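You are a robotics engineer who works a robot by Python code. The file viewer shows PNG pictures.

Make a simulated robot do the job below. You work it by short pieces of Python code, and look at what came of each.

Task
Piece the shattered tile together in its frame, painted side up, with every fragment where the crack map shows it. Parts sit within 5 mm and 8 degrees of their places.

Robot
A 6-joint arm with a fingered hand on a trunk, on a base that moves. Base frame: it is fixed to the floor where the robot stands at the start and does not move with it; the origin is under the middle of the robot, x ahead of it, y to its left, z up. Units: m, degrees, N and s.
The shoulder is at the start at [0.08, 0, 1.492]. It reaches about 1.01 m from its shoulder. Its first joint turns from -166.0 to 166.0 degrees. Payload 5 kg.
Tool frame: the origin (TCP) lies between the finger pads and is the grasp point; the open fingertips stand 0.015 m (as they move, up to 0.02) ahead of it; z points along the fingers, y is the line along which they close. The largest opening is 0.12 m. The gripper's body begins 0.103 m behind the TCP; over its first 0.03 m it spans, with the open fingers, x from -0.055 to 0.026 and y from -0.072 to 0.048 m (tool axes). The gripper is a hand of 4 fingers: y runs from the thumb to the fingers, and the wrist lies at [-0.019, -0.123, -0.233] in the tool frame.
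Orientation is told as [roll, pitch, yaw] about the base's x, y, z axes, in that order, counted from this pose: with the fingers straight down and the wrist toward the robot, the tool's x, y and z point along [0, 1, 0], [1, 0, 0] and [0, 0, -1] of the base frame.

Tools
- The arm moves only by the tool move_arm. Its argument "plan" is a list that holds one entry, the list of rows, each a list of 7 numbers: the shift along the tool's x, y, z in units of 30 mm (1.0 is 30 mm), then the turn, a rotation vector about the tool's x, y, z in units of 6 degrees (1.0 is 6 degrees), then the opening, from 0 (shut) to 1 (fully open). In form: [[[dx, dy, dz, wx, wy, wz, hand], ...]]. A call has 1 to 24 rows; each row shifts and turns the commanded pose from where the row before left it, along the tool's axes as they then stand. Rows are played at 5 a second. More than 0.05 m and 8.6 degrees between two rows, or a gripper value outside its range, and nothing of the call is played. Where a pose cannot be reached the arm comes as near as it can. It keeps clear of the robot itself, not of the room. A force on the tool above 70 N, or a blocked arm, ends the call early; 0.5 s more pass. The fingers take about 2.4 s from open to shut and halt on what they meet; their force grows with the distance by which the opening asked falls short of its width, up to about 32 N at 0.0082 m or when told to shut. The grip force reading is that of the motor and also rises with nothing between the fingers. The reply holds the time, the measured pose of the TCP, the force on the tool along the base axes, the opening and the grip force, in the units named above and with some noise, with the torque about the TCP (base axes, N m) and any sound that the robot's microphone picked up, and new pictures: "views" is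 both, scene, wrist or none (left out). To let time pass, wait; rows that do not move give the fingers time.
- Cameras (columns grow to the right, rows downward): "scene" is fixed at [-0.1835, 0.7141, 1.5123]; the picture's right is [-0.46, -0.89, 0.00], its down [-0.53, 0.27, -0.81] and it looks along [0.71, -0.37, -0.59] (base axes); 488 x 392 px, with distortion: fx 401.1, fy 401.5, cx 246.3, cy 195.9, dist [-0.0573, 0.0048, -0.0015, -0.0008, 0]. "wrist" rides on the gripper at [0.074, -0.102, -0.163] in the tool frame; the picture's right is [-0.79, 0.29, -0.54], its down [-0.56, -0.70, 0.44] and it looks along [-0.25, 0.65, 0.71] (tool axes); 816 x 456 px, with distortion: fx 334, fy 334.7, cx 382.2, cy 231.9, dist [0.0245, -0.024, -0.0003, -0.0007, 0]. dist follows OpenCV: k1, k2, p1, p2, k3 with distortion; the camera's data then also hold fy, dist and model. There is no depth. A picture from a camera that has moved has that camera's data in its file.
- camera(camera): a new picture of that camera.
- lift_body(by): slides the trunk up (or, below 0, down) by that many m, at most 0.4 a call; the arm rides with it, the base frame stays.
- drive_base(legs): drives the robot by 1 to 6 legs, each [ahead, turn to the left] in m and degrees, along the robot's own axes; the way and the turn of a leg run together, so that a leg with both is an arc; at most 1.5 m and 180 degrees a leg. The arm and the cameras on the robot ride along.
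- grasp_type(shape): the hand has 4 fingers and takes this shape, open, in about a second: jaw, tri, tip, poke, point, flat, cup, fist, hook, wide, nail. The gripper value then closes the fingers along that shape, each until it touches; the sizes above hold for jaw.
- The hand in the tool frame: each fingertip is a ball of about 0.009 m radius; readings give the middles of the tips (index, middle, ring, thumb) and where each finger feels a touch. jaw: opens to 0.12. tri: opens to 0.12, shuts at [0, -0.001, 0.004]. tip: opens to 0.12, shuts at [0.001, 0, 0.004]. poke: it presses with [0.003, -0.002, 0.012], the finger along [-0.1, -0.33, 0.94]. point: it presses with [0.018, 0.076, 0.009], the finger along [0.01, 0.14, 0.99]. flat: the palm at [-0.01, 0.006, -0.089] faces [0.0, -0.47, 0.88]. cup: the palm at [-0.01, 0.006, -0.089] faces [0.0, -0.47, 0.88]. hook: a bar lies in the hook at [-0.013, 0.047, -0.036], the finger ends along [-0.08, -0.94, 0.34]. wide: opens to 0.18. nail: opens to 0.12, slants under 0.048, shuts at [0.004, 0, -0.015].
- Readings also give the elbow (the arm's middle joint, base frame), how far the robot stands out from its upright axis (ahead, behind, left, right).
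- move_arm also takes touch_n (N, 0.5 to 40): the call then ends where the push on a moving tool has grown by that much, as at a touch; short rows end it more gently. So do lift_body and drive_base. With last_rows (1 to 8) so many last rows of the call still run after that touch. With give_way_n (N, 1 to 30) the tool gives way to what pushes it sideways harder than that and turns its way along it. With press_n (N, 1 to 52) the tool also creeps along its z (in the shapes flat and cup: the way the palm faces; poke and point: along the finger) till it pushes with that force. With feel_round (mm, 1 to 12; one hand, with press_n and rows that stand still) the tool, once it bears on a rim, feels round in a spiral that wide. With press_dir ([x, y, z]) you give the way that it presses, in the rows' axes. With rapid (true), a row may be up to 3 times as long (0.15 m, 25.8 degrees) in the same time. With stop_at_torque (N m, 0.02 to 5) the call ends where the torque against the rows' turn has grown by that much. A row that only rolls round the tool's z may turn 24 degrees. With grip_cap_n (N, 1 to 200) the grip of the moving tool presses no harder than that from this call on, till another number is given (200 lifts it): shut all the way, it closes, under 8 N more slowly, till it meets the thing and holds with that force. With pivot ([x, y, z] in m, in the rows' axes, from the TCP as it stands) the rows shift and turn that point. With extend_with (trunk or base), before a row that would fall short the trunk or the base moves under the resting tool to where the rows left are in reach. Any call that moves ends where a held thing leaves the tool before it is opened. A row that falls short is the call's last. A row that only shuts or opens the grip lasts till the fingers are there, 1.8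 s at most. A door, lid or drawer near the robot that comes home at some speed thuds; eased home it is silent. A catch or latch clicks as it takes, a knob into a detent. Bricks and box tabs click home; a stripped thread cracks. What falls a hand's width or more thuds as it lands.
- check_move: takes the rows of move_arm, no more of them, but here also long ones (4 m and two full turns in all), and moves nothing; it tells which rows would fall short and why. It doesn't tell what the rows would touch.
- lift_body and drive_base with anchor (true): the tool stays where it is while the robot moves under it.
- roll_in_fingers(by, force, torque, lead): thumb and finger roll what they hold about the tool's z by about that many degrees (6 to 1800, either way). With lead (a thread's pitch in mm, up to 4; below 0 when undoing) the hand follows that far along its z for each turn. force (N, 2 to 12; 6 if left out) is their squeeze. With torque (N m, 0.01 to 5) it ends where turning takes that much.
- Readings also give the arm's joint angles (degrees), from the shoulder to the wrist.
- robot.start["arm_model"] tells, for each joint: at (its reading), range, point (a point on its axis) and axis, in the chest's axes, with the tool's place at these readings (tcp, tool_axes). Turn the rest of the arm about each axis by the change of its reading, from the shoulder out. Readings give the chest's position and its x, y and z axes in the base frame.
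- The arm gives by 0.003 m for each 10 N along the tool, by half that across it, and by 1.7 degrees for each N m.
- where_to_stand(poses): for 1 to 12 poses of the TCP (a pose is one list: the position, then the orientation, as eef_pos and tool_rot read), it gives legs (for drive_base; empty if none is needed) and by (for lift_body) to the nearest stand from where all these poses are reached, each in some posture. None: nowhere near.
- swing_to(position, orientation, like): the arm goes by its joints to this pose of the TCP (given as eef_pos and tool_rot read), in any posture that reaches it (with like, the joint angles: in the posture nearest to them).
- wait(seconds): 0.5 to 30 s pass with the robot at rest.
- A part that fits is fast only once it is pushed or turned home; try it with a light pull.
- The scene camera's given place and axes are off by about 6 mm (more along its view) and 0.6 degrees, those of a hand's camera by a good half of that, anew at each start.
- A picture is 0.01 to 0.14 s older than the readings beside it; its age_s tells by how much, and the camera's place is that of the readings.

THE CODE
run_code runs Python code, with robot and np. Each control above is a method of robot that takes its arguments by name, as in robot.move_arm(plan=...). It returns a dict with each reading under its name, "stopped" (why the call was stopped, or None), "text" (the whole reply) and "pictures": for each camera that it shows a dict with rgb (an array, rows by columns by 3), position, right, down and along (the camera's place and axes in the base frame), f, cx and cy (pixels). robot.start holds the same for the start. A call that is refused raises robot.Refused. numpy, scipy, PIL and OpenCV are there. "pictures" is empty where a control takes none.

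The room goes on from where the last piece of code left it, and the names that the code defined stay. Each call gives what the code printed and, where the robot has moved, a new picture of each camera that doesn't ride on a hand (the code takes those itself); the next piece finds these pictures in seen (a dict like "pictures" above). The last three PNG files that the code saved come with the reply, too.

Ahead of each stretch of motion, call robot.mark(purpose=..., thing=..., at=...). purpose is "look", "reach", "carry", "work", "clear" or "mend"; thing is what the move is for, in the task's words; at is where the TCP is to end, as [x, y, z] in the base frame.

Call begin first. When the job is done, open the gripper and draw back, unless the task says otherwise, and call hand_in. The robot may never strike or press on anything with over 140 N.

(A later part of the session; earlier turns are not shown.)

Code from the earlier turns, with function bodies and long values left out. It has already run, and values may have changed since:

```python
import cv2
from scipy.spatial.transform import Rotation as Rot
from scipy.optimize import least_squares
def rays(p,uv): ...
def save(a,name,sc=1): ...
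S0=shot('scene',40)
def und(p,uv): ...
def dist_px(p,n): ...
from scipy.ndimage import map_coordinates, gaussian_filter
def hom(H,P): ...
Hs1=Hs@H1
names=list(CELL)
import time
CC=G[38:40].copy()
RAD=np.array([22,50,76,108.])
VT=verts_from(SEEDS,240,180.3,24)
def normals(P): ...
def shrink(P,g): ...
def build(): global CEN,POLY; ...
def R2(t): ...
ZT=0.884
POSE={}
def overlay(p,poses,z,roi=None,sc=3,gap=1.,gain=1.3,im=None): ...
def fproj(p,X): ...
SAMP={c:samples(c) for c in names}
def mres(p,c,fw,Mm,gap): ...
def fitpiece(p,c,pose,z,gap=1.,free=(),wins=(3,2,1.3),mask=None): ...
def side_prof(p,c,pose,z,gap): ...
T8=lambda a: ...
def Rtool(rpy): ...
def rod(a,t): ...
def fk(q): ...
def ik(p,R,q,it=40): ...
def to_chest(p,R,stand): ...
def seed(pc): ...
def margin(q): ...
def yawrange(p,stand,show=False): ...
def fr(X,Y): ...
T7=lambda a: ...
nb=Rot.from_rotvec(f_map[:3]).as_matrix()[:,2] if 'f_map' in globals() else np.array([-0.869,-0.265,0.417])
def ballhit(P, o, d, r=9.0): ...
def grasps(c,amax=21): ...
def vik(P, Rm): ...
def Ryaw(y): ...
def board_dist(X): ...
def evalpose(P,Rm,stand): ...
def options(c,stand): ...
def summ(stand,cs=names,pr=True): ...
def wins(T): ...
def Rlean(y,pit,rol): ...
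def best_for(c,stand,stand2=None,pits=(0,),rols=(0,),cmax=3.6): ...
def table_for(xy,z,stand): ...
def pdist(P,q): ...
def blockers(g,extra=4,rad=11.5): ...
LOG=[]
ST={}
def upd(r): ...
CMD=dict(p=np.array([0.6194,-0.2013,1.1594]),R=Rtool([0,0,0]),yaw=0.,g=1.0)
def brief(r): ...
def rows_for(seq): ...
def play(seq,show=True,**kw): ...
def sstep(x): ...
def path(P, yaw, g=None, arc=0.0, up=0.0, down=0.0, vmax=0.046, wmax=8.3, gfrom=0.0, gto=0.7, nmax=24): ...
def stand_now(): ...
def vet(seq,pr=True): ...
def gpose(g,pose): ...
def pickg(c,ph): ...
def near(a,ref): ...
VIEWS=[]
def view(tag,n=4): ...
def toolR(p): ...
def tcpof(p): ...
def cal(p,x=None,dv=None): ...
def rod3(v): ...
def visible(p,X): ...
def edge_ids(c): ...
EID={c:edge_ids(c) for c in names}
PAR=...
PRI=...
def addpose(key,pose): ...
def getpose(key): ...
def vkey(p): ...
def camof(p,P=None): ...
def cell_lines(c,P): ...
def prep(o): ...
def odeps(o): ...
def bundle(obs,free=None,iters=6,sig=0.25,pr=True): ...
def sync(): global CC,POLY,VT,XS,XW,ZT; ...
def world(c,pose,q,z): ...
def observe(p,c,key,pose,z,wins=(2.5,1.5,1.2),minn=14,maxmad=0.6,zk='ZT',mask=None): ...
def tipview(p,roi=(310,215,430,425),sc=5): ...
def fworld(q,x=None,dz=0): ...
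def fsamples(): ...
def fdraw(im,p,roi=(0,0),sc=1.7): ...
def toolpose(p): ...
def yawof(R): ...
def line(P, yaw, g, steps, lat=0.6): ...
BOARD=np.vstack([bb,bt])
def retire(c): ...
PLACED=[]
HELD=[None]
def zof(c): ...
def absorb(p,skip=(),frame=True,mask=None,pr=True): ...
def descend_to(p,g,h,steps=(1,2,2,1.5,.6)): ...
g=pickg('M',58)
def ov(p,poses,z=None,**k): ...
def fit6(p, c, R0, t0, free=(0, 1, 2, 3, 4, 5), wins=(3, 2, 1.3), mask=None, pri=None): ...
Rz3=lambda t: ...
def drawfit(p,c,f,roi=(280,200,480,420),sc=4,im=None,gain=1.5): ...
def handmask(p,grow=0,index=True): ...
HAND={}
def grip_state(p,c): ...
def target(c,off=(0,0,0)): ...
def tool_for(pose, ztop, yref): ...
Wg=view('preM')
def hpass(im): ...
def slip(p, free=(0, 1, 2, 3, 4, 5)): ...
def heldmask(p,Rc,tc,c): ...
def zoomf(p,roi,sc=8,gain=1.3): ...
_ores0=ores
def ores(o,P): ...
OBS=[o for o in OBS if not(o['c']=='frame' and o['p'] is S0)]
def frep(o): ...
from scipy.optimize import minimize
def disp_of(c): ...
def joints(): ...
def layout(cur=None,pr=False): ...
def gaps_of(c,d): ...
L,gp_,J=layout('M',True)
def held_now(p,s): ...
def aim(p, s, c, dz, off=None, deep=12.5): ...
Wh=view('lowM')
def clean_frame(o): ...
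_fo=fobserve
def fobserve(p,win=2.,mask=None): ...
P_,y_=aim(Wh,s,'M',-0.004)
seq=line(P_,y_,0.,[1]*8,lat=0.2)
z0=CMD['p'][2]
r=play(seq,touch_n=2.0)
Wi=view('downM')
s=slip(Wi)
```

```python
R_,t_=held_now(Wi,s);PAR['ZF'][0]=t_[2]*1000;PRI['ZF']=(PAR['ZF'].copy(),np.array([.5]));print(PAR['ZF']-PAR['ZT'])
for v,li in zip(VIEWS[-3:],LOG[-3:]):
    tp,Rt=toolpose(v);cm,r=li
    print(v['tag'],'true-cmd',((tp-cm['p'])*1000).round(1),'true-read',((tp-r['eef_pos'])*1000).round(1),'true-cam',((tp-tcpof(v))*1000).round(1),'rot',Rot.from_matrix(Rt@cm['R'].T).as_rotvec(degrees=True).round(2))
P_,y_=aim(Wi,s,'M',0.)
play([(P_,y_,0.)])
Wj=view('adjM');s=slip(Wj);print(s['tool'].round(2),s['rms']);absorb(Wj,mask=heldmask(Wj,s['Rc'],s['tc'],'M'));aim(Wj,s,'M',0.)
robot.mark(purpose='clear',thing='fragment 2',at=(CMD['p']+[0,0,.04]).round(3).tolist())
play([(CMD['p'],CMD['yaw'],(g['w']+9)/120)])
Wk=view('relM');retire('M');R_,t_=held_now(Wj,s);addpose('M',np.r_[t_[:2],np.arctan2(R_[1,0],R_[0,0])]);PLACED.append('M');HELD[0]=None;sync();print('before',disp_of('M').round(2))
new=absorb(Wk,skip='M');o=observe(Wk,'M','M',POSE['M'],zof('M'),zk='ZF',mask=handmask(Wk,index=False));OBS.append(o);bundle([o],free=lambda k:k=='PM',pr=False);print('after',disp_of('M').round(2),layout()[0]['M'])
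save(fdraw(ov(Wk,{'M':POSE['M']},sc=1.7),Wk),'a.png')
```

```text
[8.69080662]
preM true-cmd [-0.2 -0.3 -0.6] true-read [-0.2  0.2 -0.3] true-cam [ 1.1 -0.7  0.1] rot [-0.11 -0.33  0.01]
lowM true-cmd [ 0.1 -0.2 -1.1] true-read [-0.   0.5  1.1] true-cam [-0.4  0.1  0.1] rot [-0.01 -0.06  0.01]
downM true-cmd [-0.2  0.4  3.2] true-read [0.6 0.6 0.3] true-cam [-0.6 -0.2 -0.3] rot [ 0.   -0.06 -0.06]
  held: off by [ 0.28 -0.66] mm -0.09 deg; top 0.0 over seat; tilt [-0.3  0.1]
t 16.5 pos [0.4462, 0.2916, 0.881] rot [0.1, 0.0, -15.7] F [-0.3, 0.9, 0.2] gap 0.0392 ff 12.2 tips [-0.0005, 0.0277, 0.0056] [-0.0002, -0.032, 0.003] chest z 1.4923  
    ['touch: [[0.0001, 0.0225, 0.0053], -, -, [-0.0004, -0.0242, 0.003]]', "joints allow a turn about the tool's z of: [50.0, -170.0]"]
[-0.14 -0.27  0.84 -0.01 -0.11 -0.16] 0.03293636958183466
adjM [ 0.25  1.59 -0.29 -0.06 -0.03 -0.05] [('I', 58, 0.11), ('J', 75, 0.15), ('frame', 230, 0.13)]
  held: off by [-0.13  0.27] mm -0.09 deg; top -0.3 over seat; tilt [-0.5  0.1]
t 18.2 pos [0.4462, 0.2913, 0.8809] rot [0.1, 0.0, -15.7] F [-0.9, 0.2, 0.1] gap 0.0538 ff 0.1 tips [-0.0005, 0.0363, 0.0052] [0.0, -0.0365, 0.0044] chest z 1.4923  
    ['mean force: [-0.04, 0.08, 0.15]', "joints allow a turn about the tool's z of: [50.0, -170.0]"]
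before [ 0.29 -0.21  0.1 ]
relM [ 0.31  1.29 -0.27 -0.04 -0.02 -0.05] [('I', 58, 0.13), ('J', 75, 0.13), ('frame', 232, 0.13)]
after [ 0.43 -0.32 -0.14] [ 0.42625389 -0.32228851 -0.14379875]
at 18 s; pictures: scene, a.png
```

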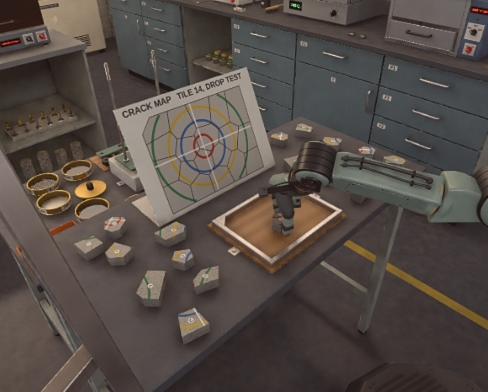

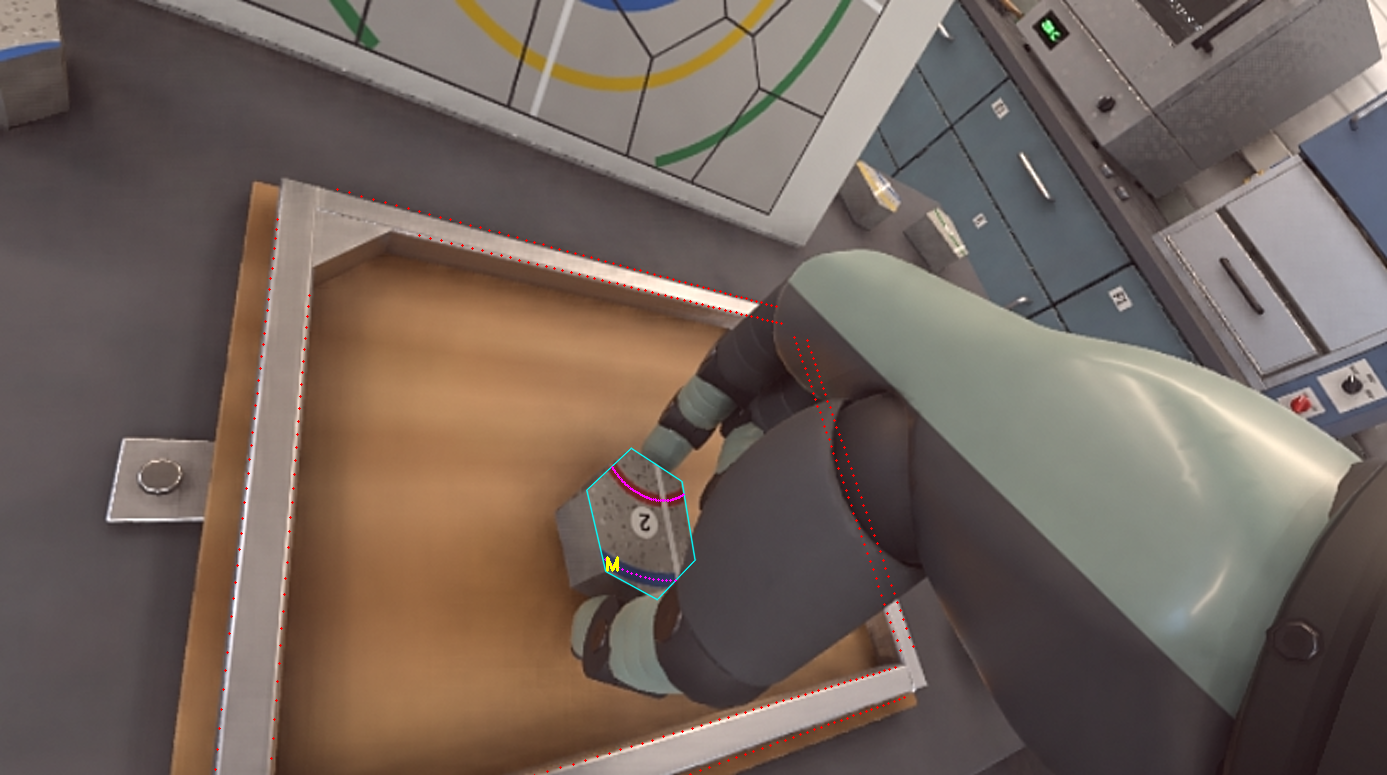

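```python
LAB=dict(M='2',B='18',K='14',S='12',G='1',N='15',Q='6',J='19',O='8',F='9',I='7')
def thing(c): return 'fragment '+LAB[c] if c in LAB else 'fragment for cell %s of the crack map'%c
CMD['pit']=0.
def Rcmd(y,pit): return Ryaw(y)@Rot.from_euler('x',np.atleast_1d(pit)[:,None],degrees=True).as_matrix()
def full(seq): return [tuple(s) if len(s)==4 else (*s,CMD['pit']) for s in seq]
def rows_for(seq):
    p,R=CMD['p'],CMD['R'];rows=[]
    for P,y,g_,pit in full(seq):
        Rn=Rcmd(y,pit)[0];rows.append([*(R.T@(np.array(P)-p)/0.03),*(np.degrees(Rot.from_matrix(R.T@Rn).as_rotvec())/6),float(np.clip(g_,0,1))]);p,R=np.array(P),Rn
    return [[float(v) for v in r] for r in rows]
def brief(r):
    print('  t',r['t'],'pos',r['eef_pos'],'rot',r['tool_rot'],'F',r['contact_force'],'gap',r['finger_gap'],'ff',r['finger_force'],'chest',r['chest position'][2],r.get('touch',''),'STOP '+r['stopped'] if r['stopped'] else '')
    extra=[l for l in r['text'].split('\n') if l.split(':')[0] not in('t','eef_pos','tool_rot','contact_force','moment','finger_gap','finger_force','shape','fingertips','joint angles','elbow','trunk travel left (down, up)','robot x, y, heading','stands out','chest position','chest axes','touch','mean force',"joints allow a turn about the tool's z of") and not l.startswith('stopped')]
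    if extra: print('   ',extra)
def play(seq,show=True,**kw):
    import re
    seq=full(seq)
    for i in range(0,len(seq),24):
        s=seq[i:i+24];r=upd(robot.move_arm(plan=[rows_for(s)],**kw));e=s[-1]
        if r['stopped']:
            m=re.search(r'row (\d+)',r['stopped']);e=s[min(int(m.group(1))-1,len(s)-1)] if m else e
        CMD.update(p=np.array(e[0],float),R=Rcmd(e[1],e[3])[0],yaw=e[1],g=e[2],pit=e[3]);LOG.append((dict(CMD),r))
        if r['stopped']:
            CMD['p'][2]=ST['p'][2]+.0007
            if np.linalg.norm(CMD['p']-ST['p'])>.004: CMD['p']=ST['p'].copy()
            break
    if show: brief(r)
    return r
def withpit(seq,pit):
    n=len(seq);p0=CMD['pit'];return [(*s[:3],p0+(pit-p0)*float(np.clip((i-1)/max(n-4,1),0,1))) for i,s in enumerate(seq)]
def vet(seq,pr=True,clear=0.012):
    seq=full(seq);P=np.array([s[0] for s in seq]);mg,cl,q,E=evalpose(P,Rcmd(np.array([s[1] for s in seq]),np.array([s[3] for s in seq])),stand_now())
    t=robot.check_move(plan=[rows_for(seq[:24])])['text'].split('\nfingertips')[0]
    ok=t.startswith('every row is in reach') and cl.min()>clear and (len(seq)<=24 or mg[23:].min()>1)
    if pr or not ok: print('  rows',len(seq),'joint margin %.1f board %.3f |'%(mg.min(),cl.min()),t[:500])
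    return ok
class Halt(Exception): pass
def need(ok,msg):
    if not ok: raise Halt(msg)
def vkey(p):
    if p['rgb'].shape[1]<600: return None
    if 'vk' not in p: p['vk']='V%d'%[id(v) for v in VIEWS].index(id(p))
    k=p['vk']
    if k not in PAR: PAR[k]=np.zeros(6);PRI[k]=(np.zeros(6),np.array([.8]*3+[.12]*3))
    return k
TIPZ=0.0042
def grasp_tcp(g,pose,h,pit,yref):
    y=near(np.degrees(pose[2])+g['ph'],yref);return np.r_[gpose(g,pose),ZT-h]-Rcmd(y,pit)[0]@np.array([-.0002,-.0012,TIPZ]),y
def finger_room(g,pose,op):
    d=R2(pose[2]+np.radians(g['ph']))@[1,0];m=gpose(g,pose)*1000;best=(99,None)
    for o in names:
        if o==g['c'] or o in PLACED: continue
        P=world(o,POSE[o],shrink(POLY[o],.7),0)[:,:2]*1000
        for sg in (1,-1): best=min(best,(pdist(P,m+sg*d*(op/2+9))-10,o))
    return best
def hover(g,yref,h=0.0045,pit=-2.3,extra=18,up=0.028,arc=0.01):
    c=g['c'];g.update(h=h,pit=pit);room=finger_room(g,POSE[c],g['w']+extra);need(room[0]>2,'no finger room %s'%(room,))
    P,y=grasp_tcp(g,POSE[c],h,pit,yref)
    seq=withpit(path(P+[0,0,.034],y,(g['w']+extra)/120,up=up,down=0.012,arc=arc,gfrom=.25,gto=.8),pit);need(vet(seq),'path to hover')
    robot.mark(purpose='reach',thing=thing(c),at=P.round(3).tolist());r=play(seq);need(not r['stopped'],'stopped')
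    return look_at(c,'hover')
def look_at(c,tag):
    p=view(tag+c);new=absorb(p,pr=False);o=[o for o in new if o['c']==c]
    need(o and np.median(abs(ores(o[0],PAR)))<1.0,'piece %s not where expected'%c)
    ks={vkey(p)}|{'P'+o['key'] for o in new if o['c']!='frame' and o['c'] not in PLACED}
    bundle([o for o in OBS if 'P'+o['key'] in ks or o['p'] is p],free=lambda k:k in ks,iters=3,pr=False)
    print(' ',p['tag'],PAR[vkey(p)].round(2),[(o['c'],len(o['n']),float(round(1.48*np.median(abs(ores(o,PAR))),2))) for o in new]);return p
def pinch(g,p,force=12):
    c=g['c'];tp,Rt=toolpose(p);P,y=grasp_tcp(g,POSE[c],g['h'],g['pit'],CMD['yaw'])
    seq=line(CMD['p']+P-tp,CMD['yaw']+near(y-yawof(Rt),0),CMD['g'],[1,1.7,1.2,.5]);need(vet(seq,False),'descent')
    r=play(seq,False);need(not r['stopped'],'stopped');p=look_at(c,'at');tp,Rt=toolpose(p);print('  grasp error mm',((P-tp)*1000).round(1))
    need(abs(P-tp).max()<.002,'off')
    r=play([(CMD['p'],CMD['yaw'],0.)],grip_cap_n=force);p=view('grip'+c);HELD[0]=c;absorb(p,pr=False,mask=None);f=grip_state(p,c)
    need(r['finger_force']>force*.6 and abs(r['finger_gap']*1000-g['w'])<8 and f['mad']<.5,'grip doubtful');return p
def tool_for(pose,ztop,yref):
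    y=near(np.degrees(pose[2])-np.degrees(np.arctan2(*(Rcmd(0,CMD['pit'])[0]@HAND['Rt'])[[1,0],0])),yref);return np.r_[pose[:2],ztop]-Rcmd(y,CMD['pit'])[0]@HAND['tt'],y
def look_held(tag):
    c=HELD[0];p=view(tag+c);s=slip(p);new=absorb(p,mask=heldmask(p,s['Rc'],s['tc'],c),pr=False)
    print(' ',p['tag'],'slip',s['tool'].round(2),'rms %.3f'%s['rms'],PAR[vkey(p)].round(2),[(o['c'],len(o['n']),float(round(1.48*np.median(abs(ores(o,PAR))),2))) for o in new]);return p,s
def carry(yref,dz=0.0305,up=0.045,arc=0.008):
    c=HELD[0];P,y=tool_for(target(c,layout(c)[0][c]),PAR['ZF'][0]/1000+dz,yref)
    seq=path(P,y,up=up,down=0.014,arc=arc);need(vet(seq),'carry path')
    robot.mark(purpose='carry',thing=thing(c)+' to its place in the frame',at=(P-[0,0,dz]).round(3).tolist());r=play(seq);need(not r['stopped'],'stopped')
    return look_held('pre')
def tips_world(p):
    tp,Rt=toolpose(p);t=p['tips'][[0,3]].copy();t[:,0]=-.0002;t[:,2]=[.0053,.0031];return tp+t@Rt.T
def stop_height(p,s,c,opening=4.):
    # how far above its seat the piece must stop so that the fingertips just clear walls and neighbours
    R,t=held_now(p,s);T=target(c,layout(c)[0][c]);tw=tips_world(p);Rd=R2(T[2]-np.arctan2(R[1,0],R[0,0]));x=PAR['fr'];a,b=PAR['fd'][:2];need_=0;why=None
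    d=Rd@(tw[0]-tw[1])[:2];d/=np.linalg.norm(d)
    for k,sg in ((0,1),(1,-1)):
        hk=(t[2]-tw[k,2])*1000;rr=(8.6,9.6)[k]
        for ex in (0,opening/2,opening+2):
            q=(T[:2]+Rd@(tw[k,:2]-t[:2]))*1000+sg*d*ex;obst=[(max(pdist(world(o,POSE[o],shrink(POLY[o],.7),0)[:,:2]*1000,q),0),0.,o) for o in PLACED]
            qf=R2(np.radians(x[2])).T@(q-x[:2]);obst.append((max(min(a-abs(qf[0]),b-abs(qf[1]),(187.5-(qf[1]-qf[0]))/2**.5),0),x[3]+.8-PAR['ZF'][0],'wall'))
            for dd,zt,o in obst:
                if dd<rr+.5:
                    v=zt+hk+np.sqrt(max(rr*rr-max(dd-.5,0)**2,0))
                    if v>need_: need_,why=v,(o,'IT'[k])
    print('  tips under top',((t[2]-tw[:,2])*1000).round(1),'must stop %.1f mm above seat'%need_,why);return need_
def show(p,s=None,name='a.png',roi=None,sc=1.7):
    im=fdraw(ov(p,{c:POSE[c] for c in names if c!=HELD[0]},sc=sc,roi=roi),p,roi or (0,0),sc)
    if s is not None:
        c=HELD[0];X=np.c_[(shrink(POLY[c],.7)-CEN[c])/1000,np.zeros(len(POLY[c]))]@s['Rc'].T+s['tc'];uv=(dist_px(p,X[:,:2]/X[:,2:])-(roi or (0,0))[:2]+.5)*sc-.5
        cv2.polylines(im,[np.round(uv*16).astype(np.int32)],True,(0,255,0),1,cv2.LINE_AA,4)
    save(im,name)
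g=pickg('B',84);print(g)
p=hover(g,35);p=pinch(g,p);save(drawfit(p,'B',HAND['f']),'b.png')
p,s=carry(11);aim(p,s,'B',0);stop_height(p,s,'B');show(p,s)
```

```text
{'c': 'B', 'ph': 84, 'mid': array([-0.90721191,  0.93522752]), 'w': np.float64(54.95758662622282), 'an': np.float64(6.2095309539593835), 'off': np.float64(0.16296819381317196), 'mg': np.float64(15.922768502619363), 'cost': np.float64(0.2694257108189742), 'ed': (np.int64(4), np.int64(1))}
  rows 12 joint margin 27.1 board 0.095 | every row is in reach
  t 21.2 pos [0.7151, -0.0617, 0.9102] rot [0.2, -2.5, 35.0] F [0.2, 0.6, 0.6] gap 0.0733 ff 0.1 chest 1.4911  
  hoverB [ 1.15 -1.09  1.12 -0.04  0.11 -0.03] [('B', 70, 0.15), ('I', 60, 0.1), ('K', 18, 0.24), ('Q', 75, 0.21), ('S', 37, 0.22)]
  atB [ 0.01 -0.55  0.48  0.02  0.05  0.  ] [('B', 54, 0.11), ('I', 60, 0.1), ('Q', 75, 0.21), ('S', 31, 0.15)]
  grasp error mm [-1.4 -0.5  0.9]
  t 24.5 pos [0.7188, -0.0606, 0.8745] rot [0.3, -2.4, 35.3] F [0.1, 0.7, 0.5] gap 0.0506 ff 11.7 chest 1.4918 [[-0.0001, 0.0247, 0.0041], None, None, [-0.0001, -0.0314, 0.0046]] 
in hand B moved [-0.67 -0.34  0.25] mad 0.12 n 57 top centre in tool [-0.5 -3.6 -1.6] tips under top [5.9 4.9]
  rows 13 joint margin 33.5 board 0.059 | every row is in reach
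  t 27.8 pos [0.527, 0.3375, 0.9151] rot [0.2, -2.3, 10.3] F [-0.7, -0.6, -0.6] gap 0.0505 ff 11.9 chest 1.4918 [[0.0001, 0.0241, 0.0038], None, None, [-0.0004, -0.0306, 0.0039]] 
  preB slip [-0.01  0.08  0.26 -0.16  0.23  0.  ] rms 0.024 [ 0.25 -0.35 -0.93 -0.07 -0.17 -0.08] [('D', 63, 0.28), ('frame', 91, 0.13)]
  held: off by [-0.81  1.48] mm -0.1 deg; top 29.6 over seat; tilt [-0.2 -0.2]
  tips under top [5.2 5.9] must stop 0.3 mm above seat ('wall', 'I')
at 28 s; pictures: scene, b.png, a.png
```

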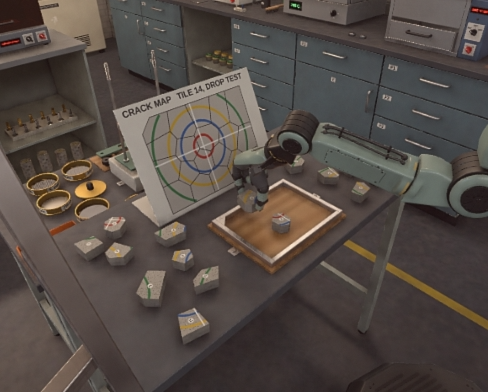

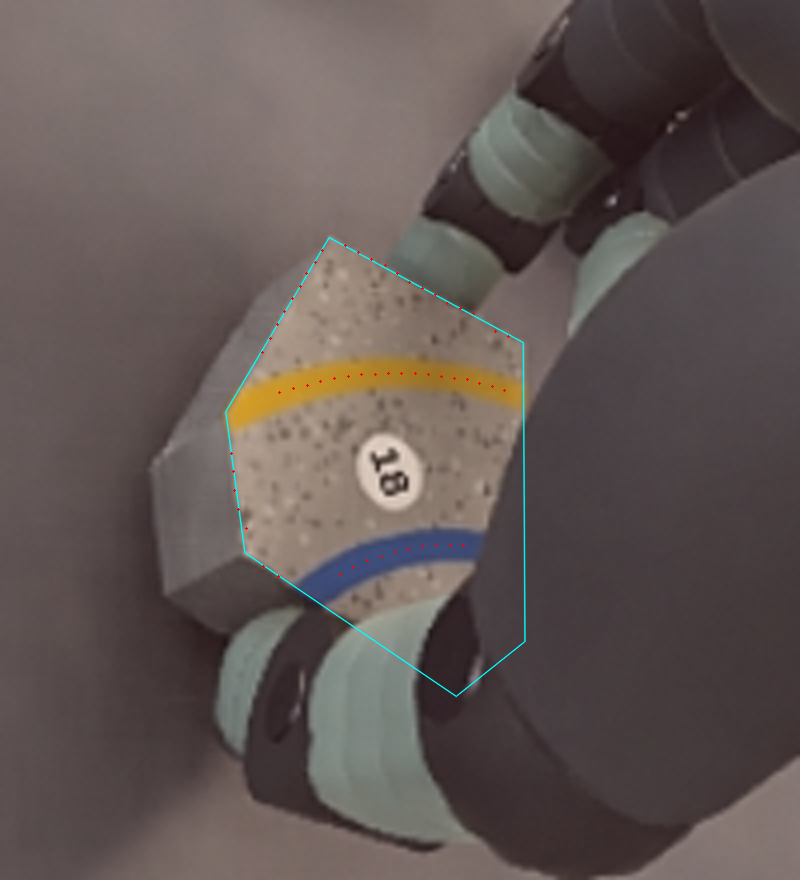

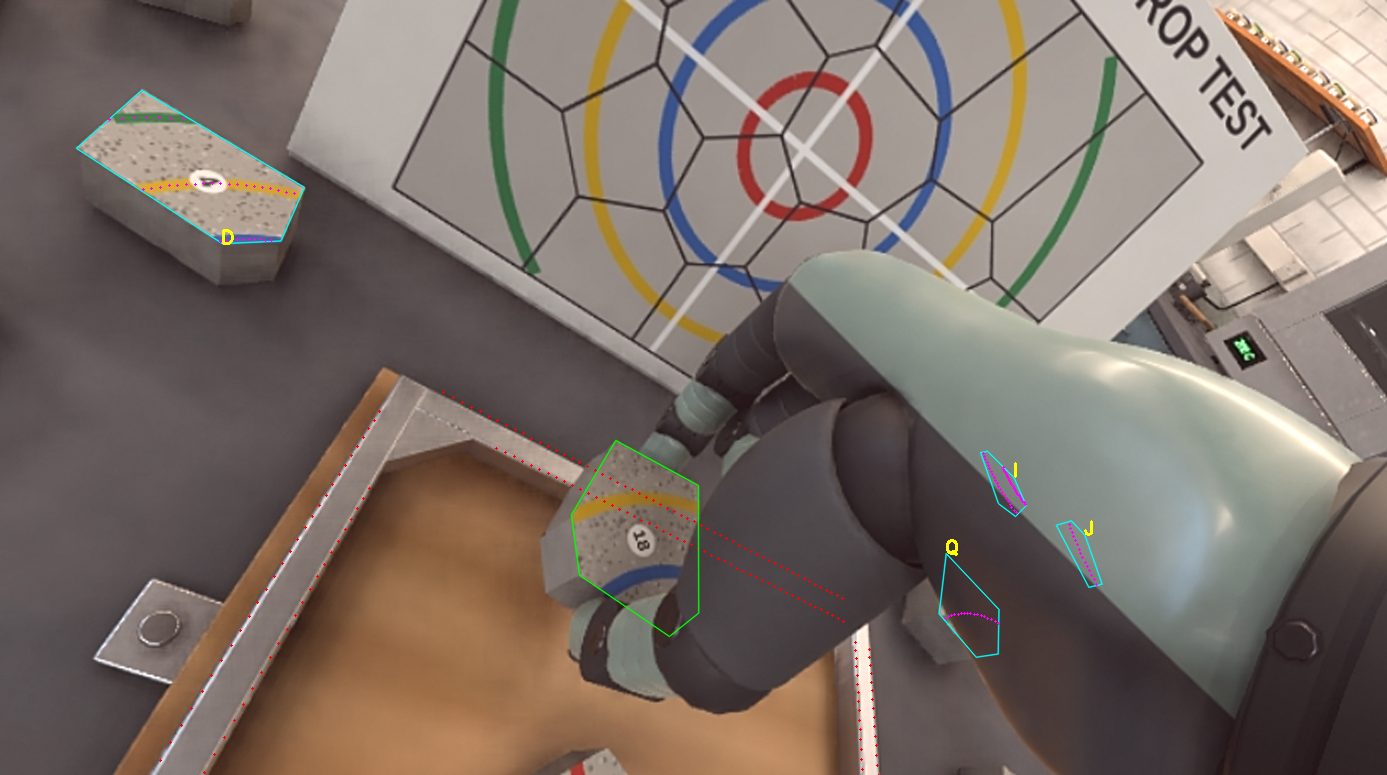

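```python
def touch_z():
    T=[]
    for cm,r in LOG[::-1]:
        t=r.get('touch')
        if cm['g']>0 or not t or t[0] is None or t[3] is None: break
        T.append([t[0],t[3]])
    return np.mean(T,0)
def tips_world(p):
    tp,Rt=toolpose(p);T=touch_z();t=p['tips'][[0,3]].copy();t[:,0]=T[:,0];t[:,1]=T[:,1]+[.0062,-.0075];t[:,2]=T[:,2]-np.sin(np.radians(CMD['pit']))*np.array([.006,-.0075]);return tp+t@Rt.T
def entry_of(c):
    nb=[names[e] for e in EID[c] if e>=0]
    return 25. if any(n in PLACED for n in nb) else (PAR['fr'][3]+1-(PAR['ZF'][0]-25)) if -1 in EID[c] else 0.
def to_entry(p,s,above=1.8):
    c=HELD[0];e=entry_of(c);P,y=aim(p,s,c,(e+above)/1000);d=CMD['p'][2]-P[2]
    seq=line(P,y,0.,[1,1.6,1.2,.5] if d>.012 else [1,.7]);r=play(seq,False);need(not r['stopped'],'stopped');p,s=look_held('low');aim(p,s,c,0);return p,s
def lower(p,s,dz=None,touch=3.):
    c=HELD[0];e=entry_of(c);st=stop_height(p,s,c);dz=(st+.5 if st>0.2 else -0.4) if dz is None else dz
    print('  gaps',gaps_of(c,layout(c)[0][c]));R,t=held_now(p,s);z=t[2]*1000-PAR['ZF'][0];P,y=aim(p,s,c,dz/1000)
    zs=[z-.3]
    while zs[-1]>dz+1e-6:
        u=zs[-1];stp=1.2 if u>e-1.5 else min(4.5,max(1.2,(u-dz)/2));zs.append(max(u-stp,dz))
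    seq=[(np.r_[P[:2],P[2]+(u-dz)/1000],y,0.) for u in zs];r=play(seq,touch_n=touch);p,s=look_held('down');aim(p,s,c,0);return p,s
def release(g,p,s,extra=8):
    c=HELD[0];robot.mark(purpose='clear',thing=thing(c),at=(CMD['p']+[0,0,.03]).round(3).tolist());want=layout(c)[0][c]
    r=play([(CMD['p'],CMD['yaw'],(g['w']+extra)/120)]);R,t=held_now(p,s);retire(c);addpose(c,np.r_[t[:2],np.arctan2(R[1,0],R[0,0])]);PLACED.append(c);HELD[0]=None;sync()
    p=view('rel'+c);absorb(p,skip=c,mask=heldmask(p,s['Rc'],s['tc'],c),pr=False);mk=handmask(p,index=False)
    f=fit6(p,c,Rz3(POSE[c][2]),np.r_[POSE[c][:2],zof(c)],mask=mk,pri=np.array([3,3,3,4,4,4.]));print('  free fit',f['x'].round(1),'mad %.2f n %d'%(f['mad'],len(f['M'])))
    o=observe(p,c,c,POSE[c],zof(c),zk='ZF',mask=mk);need(o,'not seen seated');OBS.append(o);bundle([o],free=lambda k:k=='P'+c,pr=False)
    print('  rests at',disp_of(c).round(2),'aim',want.round(2),'mad %.2f'%o['f']['mad'],gaps_of(c,disp_of(c)));return p
p,s=to_entry(p,s);p,s=lower(p,s);show(p,s)
```

```text
held: off by [-0.81  1.48] mm -0.1 deg; top 29.6 over seat; tilt [-0.2 -0.2]
  lowB slip [-0.02  0.07  0.22 -0.16  0.14  0.04] rms 0.022 [-0.04 -0.38 -0.53 -0.01 -0.16 -0.1 ] [('D', 63, 0.26), ('frame', 89, 0.13)]
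  held: off by [-0.08 -1.58] mm 0.39 deg; top 14.1 over seat; tilt [-0.2 -0.1]
  tips under top [4.4 6.7] must stop 0.0 mm above seat None
  gaps {'wall': [1.8, 1.8]}
  held: off by [-0.08 -1.58] mm 0.39 deg; top 14.1 over seat; tilt [-0.2 -0.1]
  t 31.2 pos [0.5265, 0.3396, 0.8865] rot [0.2, -2.4, 10.4] F [-0.1, 0.2, -0.6] gap 0.049 ff 11.7 chest 1.4918 [[-0.0002, 0.0264, 0.0063], None, None, [0.0004, -0.0305, 0.004]] STOP stopped in row 9: the force on the tool changed by as much as was asked; the commanded pose now lies on the row's line, as far along as the tool got
  downB slip [0.07 0.24 0.61 0.17 0.16 1.4 ] rms 0.025 [-0.08 -0.34 -0.17 -0.09 -0.17 -0.11] [('D', 63, 0.25), ('frame', 98, 0.17)]
  held: off by [-0.25 -0.37] mm 1.24 deg; top 2.7 over seat; tilt [ 0.  -0.1]
at 31 s; pictures: scene, a.png
```

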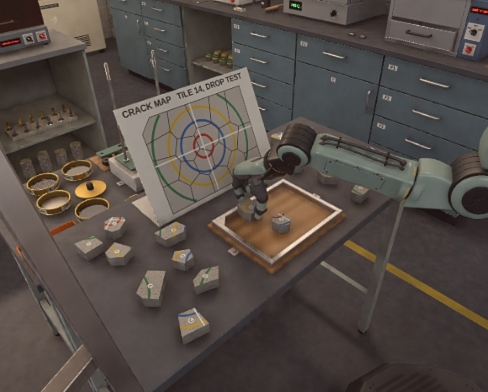

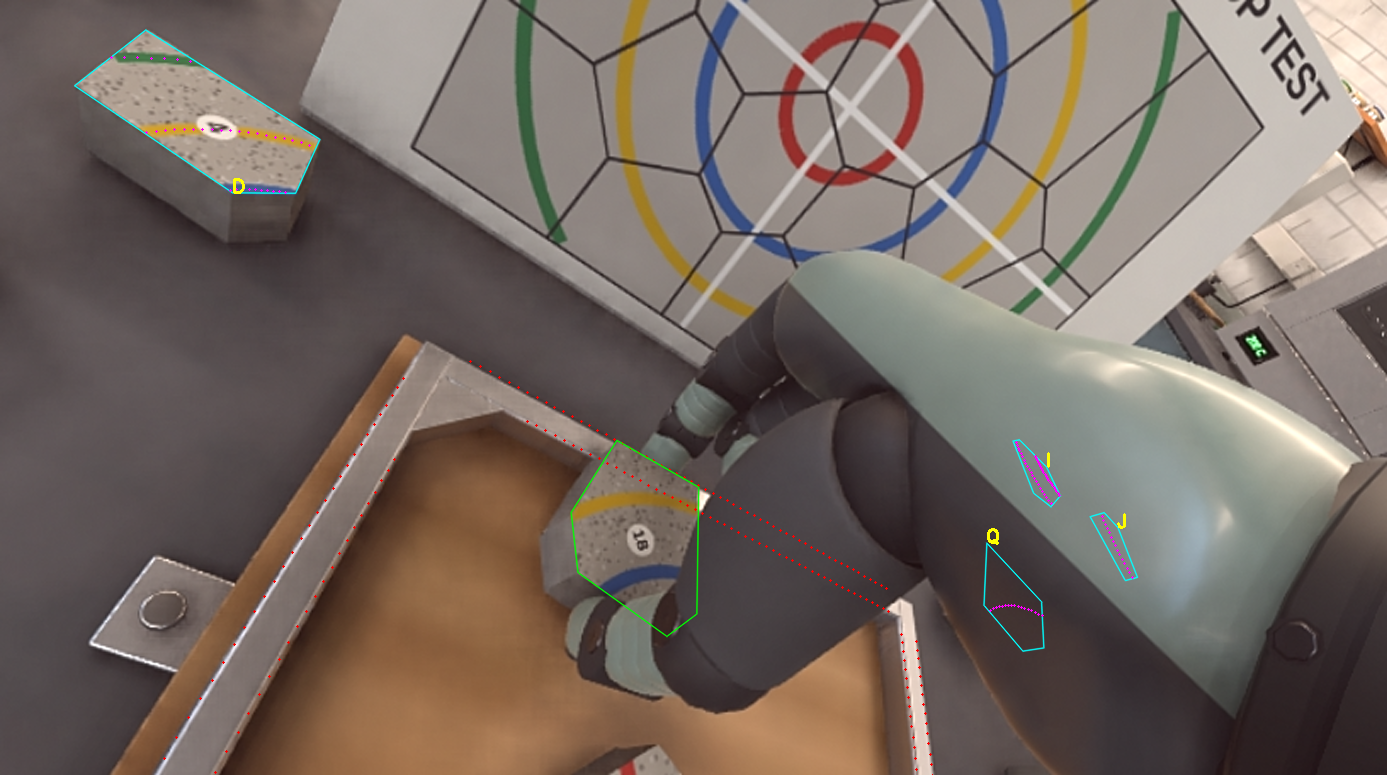

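```python
def mworld(q,x=None):
    x=PAR['map'] if x is None else x;R=rod3(np.radians(x[3:6]))@MR0;return np.atleast_2d(q)@R[:,:2].T*x[6]/1e5+x[:3]/1000
def msamples():
    out=[]
    for c in names:
        P=POLY[c];n=normals(P);ci=names.index(c)
        for i,e in enumerate(EID[c]):
            if 0<=e<ci: continue
            A,B=P[i],P[(i+1)%len(P)];L=np.linalg.norm(B-A)
            for t in np.linspace(3.5,L-3.5,max(int((L-7)/4)+1,1)):
                q=A+(B-A)*t/L;r=np.linalg.norm(q-CC)
                if min(np.abs(r-RAD).min()-2.5,np.abs(q-CC).min()-1.25)>2: out.append([*q,*n[i],0,i,ci])
        S=SAMP[c];S=S[S[:,4]>0][::2];out+=np.c_[S,np.full(len(S),ci)].tolist()
    return np.array(out)
def mobserve(p,win=1.5,mask=None):
    c=camof(p);S=msamples();X=mworld(S[:,:2]);vis=visible(c,X);mask=handmask(p,4) if mask is None else mask
    R=rod3(np.radians(PAR['map'][3:6]))@MR0;v=c['position']-X;vis&=(v@R[:,2])/np.linalg.norm(v,axis=1)>0.25
    t=np.c_[-S[:,3],S[:,2]];u0=fproj(c,X);ut=fproj(c,mworld(S[:,:2]+t*.5))-u0;un=fproj(c,mworld(S[:,:2]+S[:,2:4]*.5))-u0
    ut/=np.linalg.norm(ut,axis=1,keepdims=True);nn=np.c_[ut[:,1],-ut[:,0]];nn*=np.sign((nn*un).sum(1))[:,None];ppm=(nn*un).sum(1)*2
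    ss=np.arange(-16,16.01,.25);rows=[];h,w=mask.shape
    for i in np.where(vis)[0]:
        if not(6<u0[i,0]<w-7 and 6<u0[i,1]<h-7) or not mask[int(u0[i,1]),int(u0[i,0])]: continue
        pts=u0[i]+ss[None,:,None]*nn[i]+np.array([-1,0,1.])[:,None,None]*ut[i]*0.8
        pr=cv2.remap(p['rgb'],pts[...,0].astype(np.float32),pts[...,1].astype(np.float32),cv2.INTER_CUBIC,borderMode=cv2.BORDER_REPLICATE).mean(0);k=int(S[i,4])
        f,hw=(-pr.mean(1),.4) if k==0 else (pr.min(1),1.25) if k==5 else ([pr[:,0]*.5-pr[:,1],pr[:,2]*.5-pr[:,0],pr[:,0]*.5-pr[:,2],pr[:,1]*.5-pr[:,0]][k-1],2.5)
        gd=gaussian_filter(f,2.4,order=1)*8.8;o=max(hw*ppm[i],.9);g1=np.interp(ss-o,ss,gd);g2=-np.interp(ss+o,ss,gd);sc=(g1+g2)/2;W_=abs(ss)<=max(win*ppm[i],1.2)
        j=np.argmax(np.where(W_,sc,-1e9))
        if sc[j]<(8 if p['rgb'].shape[1]>600 else 5) or not(W_[j-1] and W_[j+1]) or min(g1[j],g2[j])<.35*sc[j]: continue
        d=0.5*(sc[j-1]-sc[j+1])/(sc[j-1]-2*sc[j]+sc[j+1]-1e-9);rows.append([i,*(u0[i]+(ss[j]+d*.25)*nn[i]),*nn[i],min(sc[j]/25,1),ppm[i]])
    if len(rows)<15: return None
    Mm=np.array(rows);return dict(p=p,c='map',key='map',M=Mm,S=S[Mm[:,0].astype(int)],n=np.c_[und(p,Mm[:,1:3]),np.ones(len(Mm))],w=Mm[:,5]*Mm[:,6],wt=min(4,len(Mm)/25))
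_ores1=ores;_odeps1=odeps
_LC={}
def all_lines(P):
    k=(P['seeds'].tobytes(),P['dims'].tobytes())
    if k not in _LC:
        if len(_LC)>200: _LC.clear()
        N=np.zeros((19,8,2));D=np.zeros((19,8))
        for i,c in enumerate(names): n,d=_cell_lines(c,P);N[i,:len(n)]=n;D[i,:len(d)]=d
        _LC[k]=(N,D)
    return _LC[k]
_cell_lines=cell_lines
def cell_lines(c,P):
    N,D=all_lines(P);i=names.index(c);n=len(EID[c]);return N[i,:n],D[i,:n]
def ores(o,P):
    if o['c']!='map': return _ores1(o,P)
    cm=camof(o['p'],P);d=o['n']@cm['R'].T;S=o['S'];x=P['map'];R=rod3(np.radians(x[3:6]))@MR0;o0=(cm['position']-x[:3]/1000)@R;dl=d@R
    q=(o0[:2]+dl[:,:2]*(-o0[2]/dl[:,2])[:,None])*1e5/x[6];N,D=all_lines(P);k=S[:,4].astype(int);e=S[:,5].astype(int);ci=S[:,6].astype(int)
    return o['w']*np.where(k==0,(q*N[ci,e]).sum(1)-D[ci,e],np.where(k==5,((q-P['CC'])*S[:,2:4]).sum(1),np.linalg.norm(q-P['CC'],axis=1)-RAD[np.clip(k-1,0,3)]))
def odeps(o):
    if o['c']!='map': return _odeps1(o)
    k=vkey(o['p']);return (['XW',k] if k else ['XS'])+['map']
# first guess of the map's plane from the scene picture
cs=camof(S0);e1=BOARD[1]-BOARD[0];e1/=np.linalg.norm(e1);n3=nb-e1*(nb@e1);n3/=np.linalg.norm(n3);MR0=np.array([e1,np.cross(n3,e1),n3]).T
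Hh=np.eye(3);cq=np.array([[-120,-90],[120,-90],[120,90],[-120,90.]]);uv=dist_px(S0,hom(Hs1,cq));d=rays(cs,uv);Xc=cs['position']+d*(((BOARD[0]-cs['position'])@n3)/(d@n3))[:,None]
PAR['map']=np.r_[Xc.mean(0)*1000,0,0,0,np.linalg.norm(Xc[1]-Xc[0])/0.24*100];print(PAR['map'])
pv=VIEWS[-3];man=[((-120,-90),(396,188)),((120,90),(1202,162)),((CC[0],CC[1]),(804,149)),(tuple(VT['B2']),(633,339)),(tuple(VT['r']),(563,111))]
def r0(x): return np.r_[np.concatenate([fproj(camof(pv),mworld(a,x))[0]-((np.array(b)+.5)/1.7-.5) for a,b in man]),(fproj(cs,mworld(cq,x))-uv).ravel()]
f=least_squares(r0,PAR['map']);PAR['map']=f.x;print(f.x.round(2),f.fun.round(1))
for wn in (2.5,1.5):
    MO=[o for o in (mobserve(v,wn) for v in [S0]+VIEWS) if o];t0=time.time();bundle(OBS+MO,iters=3,pr=wn==1.5)
OBS+=MO;print(time.time()-t0,[(o['p']['tag'],len(o['n']),float(round(1.48*np.median(abs(ores(o,PAR))),2))) for o in MO])
for v,li in zip(VIEWS[-6:],LOG[-6:]):
    tp,Rt=toolpose(v);cm,r=li
    print(v['tag'],'true',(tp*1000).round(1),'true-cmd',((tp-cm['p'])*1000).round(1),'true-read',((tp-r['eef_pos'])*1000).round(1),'rot',Rot.from_matrix(Rt@cm['R'].T).as_rotvec(degrees=True).round(2))
for v in VIEWS[-3:]: aim(v,slip(v),'B',0)
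save(fdraw(overlay(p,{},ZT,(300,220,460,380),7,gain=1.5),p,(300,220),7),'a.png')
```

```text
[708.54861244 370.22802256 974.66351816   0.           0.
   0.         135.76255432]
[ 7.0791e+02  3.7083e+02  9.7519e+02 -3.4000e-01  1.2000e-01  3.0000e-02
  1.3586e+02] [-0.3 -0.5  0.  -0.2  0.2  0.5  0.  -0.   0.1  0.3 -0.3 -0.  -0.  -0.4
 -0.1  0.1 -0.   0.3]
mad 0.153
  XS [ 1.41 -6.9  -3.94 -0.24 -0.49  0.24] +- [1.36 1.35 1.22 0.03 0.07 0.04]
  ZT [875.44] +- [0.85]
  gap [0.69 0.5 ] +- [0.02 0.05]
  sc [-0.59] +- [0.14]
  CC [-7.99  3.99] +- [0.03 0.03]
  dims [120.19  89.95  23.96] +- [0.04 0.04 0.35]
  XW [ 1.45  3.28 -0.94 -0.25  0.08 -0.01] +- [0.52 0.49 0.88 0.05 0.04 0.06]
  fr [475.02 284.53 -73.35 869.76] +- [0.43 0.45 0.07 0.85]
  fd [121.04  91.09  10.56  12.  ] +- [0.14 0.1  0.02 1.  ]
  ZF [884.36] +- [0.49]
  V15 [ 0.69 -0.51 -0.26 -0.05  0.07 -0.05] +- [0.31 0.3  0.23 0.03 0.04 0.03]
  V16 [ 0.4  -0.52  0.21  0.01  0.1  -0.08] +- [0.31 0.3  0.23 0.03 0.04 0.03]
  V17 [ 0.24 -0.5   0.52 -0.07  0.08 -0.08] +- [0.31 0.3  0.22 0.03 0.04 0.03]
  map [ 7.0723e+02  3.7051e+02  9.7430e+02 -1.6000e-01  4.1000e-01  3.5000e-01
  1.3621e+02] +- [0.34 0.33 0.85 0.02 0.03 0.07 0.15]
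6.847332239151001 [('scene', 516, 0.12), ('mid', 118, 0.11), ('hoverM', 239, 0.16), ('atM', 134, 0.16), ('hoverM2', 152, 0.15), ('atM2', 55, 0.11), ('gripM', 55, 0.1), ('preM', 179, 0.19), ('lowM', 131, 0.16), ('downM', 128, 0.16), ('adjM', 128, 0.17), ('relM', 126, 0.16), ('preB', 275, 0.21), ('lowB', 267, 0.23), ('downB', 258, 0.21)]
hoverB true [715.2 -60.8 910.7] true-cmd [-1.3  0.4  1.3] true-read [0.1 0.9 0.5] rot [ 0.28  0.08 -0.1 ]
atB true [718.  -60.2 874.4] true-cmd [0.2 0.9 0.5] true-read [-0.4  0.2 -1. ] rot [ 0.28  0.07 -0.31]
gripB true [717.8 -60.6 874.1] true-cmd [-0.   0.5  0.2] true-read [-1.  -0.  -0.4] rot [ 0.2   0.07 -0.33]
preB true [527.4 338.3 913. ] true-cmd [ 0.5 -1.6 -0.4] true-read [ 0.4  0.8 -2.1] rot [0.17 0.17 0.12]
lowB true [526.6 341.3 897.4] true-cmd [0.5 0.  0.1] true-read [-0.1 -0.7 -0.4] rot [ 0.15  0.2  -0.23]
downB true [526.6 340.  886.4] true-cmd [ 0.6  0.3 -0.8] true-read [ 0.1  0.4 -0.1] rot [ 0.17  0.06 -0.11]
  held: off by [-1.03  1.35] mm -0.07 deg; top 29.6 over seat; tilt [ 0.1 -0.2]
  held: off by [-0.19 -1.71] mm 0.43 deg; top 14.0 over seat; tilt [ 0.1 -0.1]
  held: off by [-0.34 -0.49] mm 1.28 deg; top 2.6 over seat; tilt [ 0.3 -0.1]
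at 31 s; pictures: a.png
```

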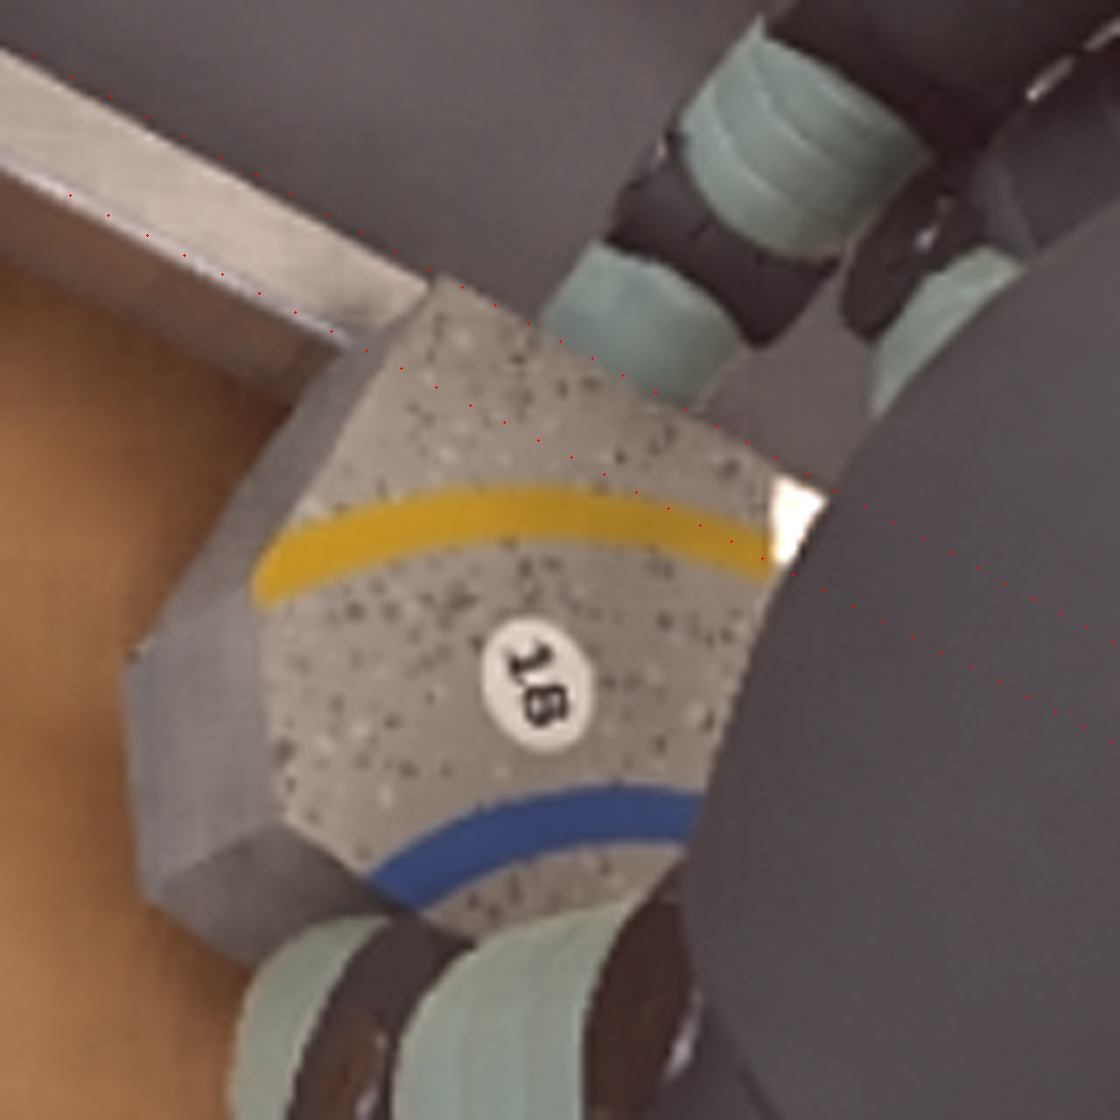

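```python
def absorb(p,skip=(),frame=True,mask=None,pr=True):
    k=vkey(p)
    for wn in ((3.,2.) ,(1.5,1.2)):
        new=[]
        for c in names:
            if c in skip or c==HELD[0]: continue
            o=observe(p,c,c,POSE[c],zof(c),zk='ZF' if c in PLACED else 'ZT',mask=mask,wins=(wn[0],wn[1],1.2))
            if o: new.append(o)
        for o in (fobserve(p,wn[0],mask=mask),mobserve(p,wn[0],mask=mask)):
            if o: new.append(o)
        bundle(new,free=lambda x:x==k,iters=4,pr=False)
    if pr: print(p['tag'],PAR[k].round(2),[(o['c'],len(o['n']),float(round(1.48*np.median(abs(ores(o,PAR))),2))) for o in new])
    OBS.extend(new);return new
s=slip(p);P,y=aim(p,s,'B',-0.0004);print(LOG[-1][1]['text'])
seq=line(P,y,0.,[1]*6,lat=.3);seq+=[seq[-1]]*2;r=play(seq,touch_n=3.);print(r.get('mean force'),r['moment'])
p,s=look_held('down');aim(p,s,'B',0)
```

```text
held: off by [-0.34 -0.49] mm 1.28 deg; top 2.6 over seat; tilt [ 0.3 -0.1]
t: 31.2
eef_pos: [0.5265, 0.3396, 0.8865]
tool_rot: [0.2, -2.4, 10.4]
contact_force: [-0.1, 0.2, -0.6]
moment: [0.01, -0.05, -0.02]
finger_gap: 0.049
finger_force: 11.7
shape: tip
fingertips: [[-0.0001, 0.031, 0.0047], [-0.0113, -0.0024, -0.0686], [-0.033, -0.0054, -0.0781], [0.0, -0.0389, 0.0035]]
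touch: [[-0.0002, 0.0264, 0.0063], -, -, [0.0004, -0.0305, 0.004]]
joint angles: [-42.8, 7.9, 0.0, 92.1, -21.6, -66.7, 35.2]
elbow: [0.1489, 0.0649, 1.0958]
joints allow a turn about the tool's z of: [120.0, -160.0]
trunk travel left (down, up): [-0.771, 0.069]
robot x, y, heading: [-0.0032, -0.0014, 0.2]
stands out: [0.583, 0.296, 0.406, 0.338]
chest position: [-0.0004, 0.0004, 1.4918]
chest axes: [[1.0, 0.0, 0.0], [0.0, 1.0, 0.0], [0.0, 0.0, 1.0]]
stopped in row 9: the force on the tool changed by as much as was asked; the commanded pose now lies on the row's line, as far along as the tool got
  t 32.6 pos [0.526, 0.3394, 0.8875] rot [-0.2, -2.1, 11.6] F [0.9, -0.3, -1.2] gap 0.0489 ff 11.8 chest 1.4918 [[-0.0009, 0.0242, 0.005], None, None, [0.0005, -0.0317, 0.0034]] STOP stopped in row 5: the force on the tool changed by as much as was asked; the commanded pose now lies on the row's line, as far along as the tool got
None [-0.01, 0.01, 0.02]
  downB slip [-0.03  0.43  0.62  0.23  0.21  1.24] rms 0.026 [ 0.11  0.37  0.78 -0.13  0.02 -0.03] [('D', 63, 0.14), ('frame', 81, 0.17), ('map', 259, 0.21)]
  held: off by [0.14 0.58] mm -0.23 deg; top 2.9 over seat; tilt [0.5 0.3]
at 33 s; pictures: scene
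```

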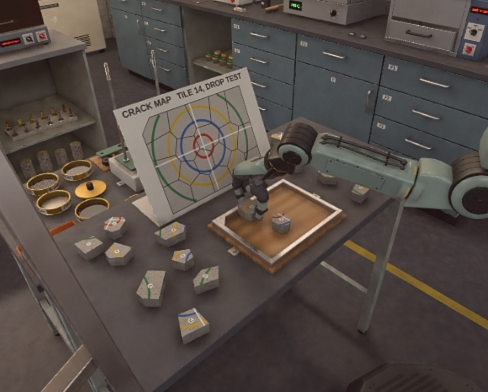

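```python
P,y=aim(p,s,'B',0);P[2]=CMD['p'][2];play([(P,y,0.)]*2,False)
p,s=look_held('down');aim(p,s,'B',0)
p=release(g,p,s);show(p)
```

```text
held: off by [0.14 0.58] mm -0.23 deg; top 2.9 over seat; tilt [0.5 0.3]
  downB slip [-0.08  0.38  0.62  0.12  0.2   1.15] rms 0.025 [ 0.13  0.28  0.85 -0.12  0.04 -0.03] [('D', 63, 0.13), ('frame', 81, 0.15), ('map', 260, 0.2)]
  held: off by [0.15 0.62] mm -0.32 deg; top 2.8 over seat; tilt [0.3 0.2]
  t 34.6 pos [0.526, 0.3395, 0.8873] rot [-0.2, -2.1, 11.6] F [-0.3, -0.4, 0.1] gap 0.0643 ff 0.1 chest 1.4918  
  free fit [-0.5 -0.7  0.2 -0.4  0.1 -0.2] mad 0.10 n 49
  rests at [ 1.27 -0.35  0.25] aim [ 0.14  0.45 -0.01] mad 0.09 {'wall': [2.6, 2.8]}
at 35 s; pictures: scene, a.png
```

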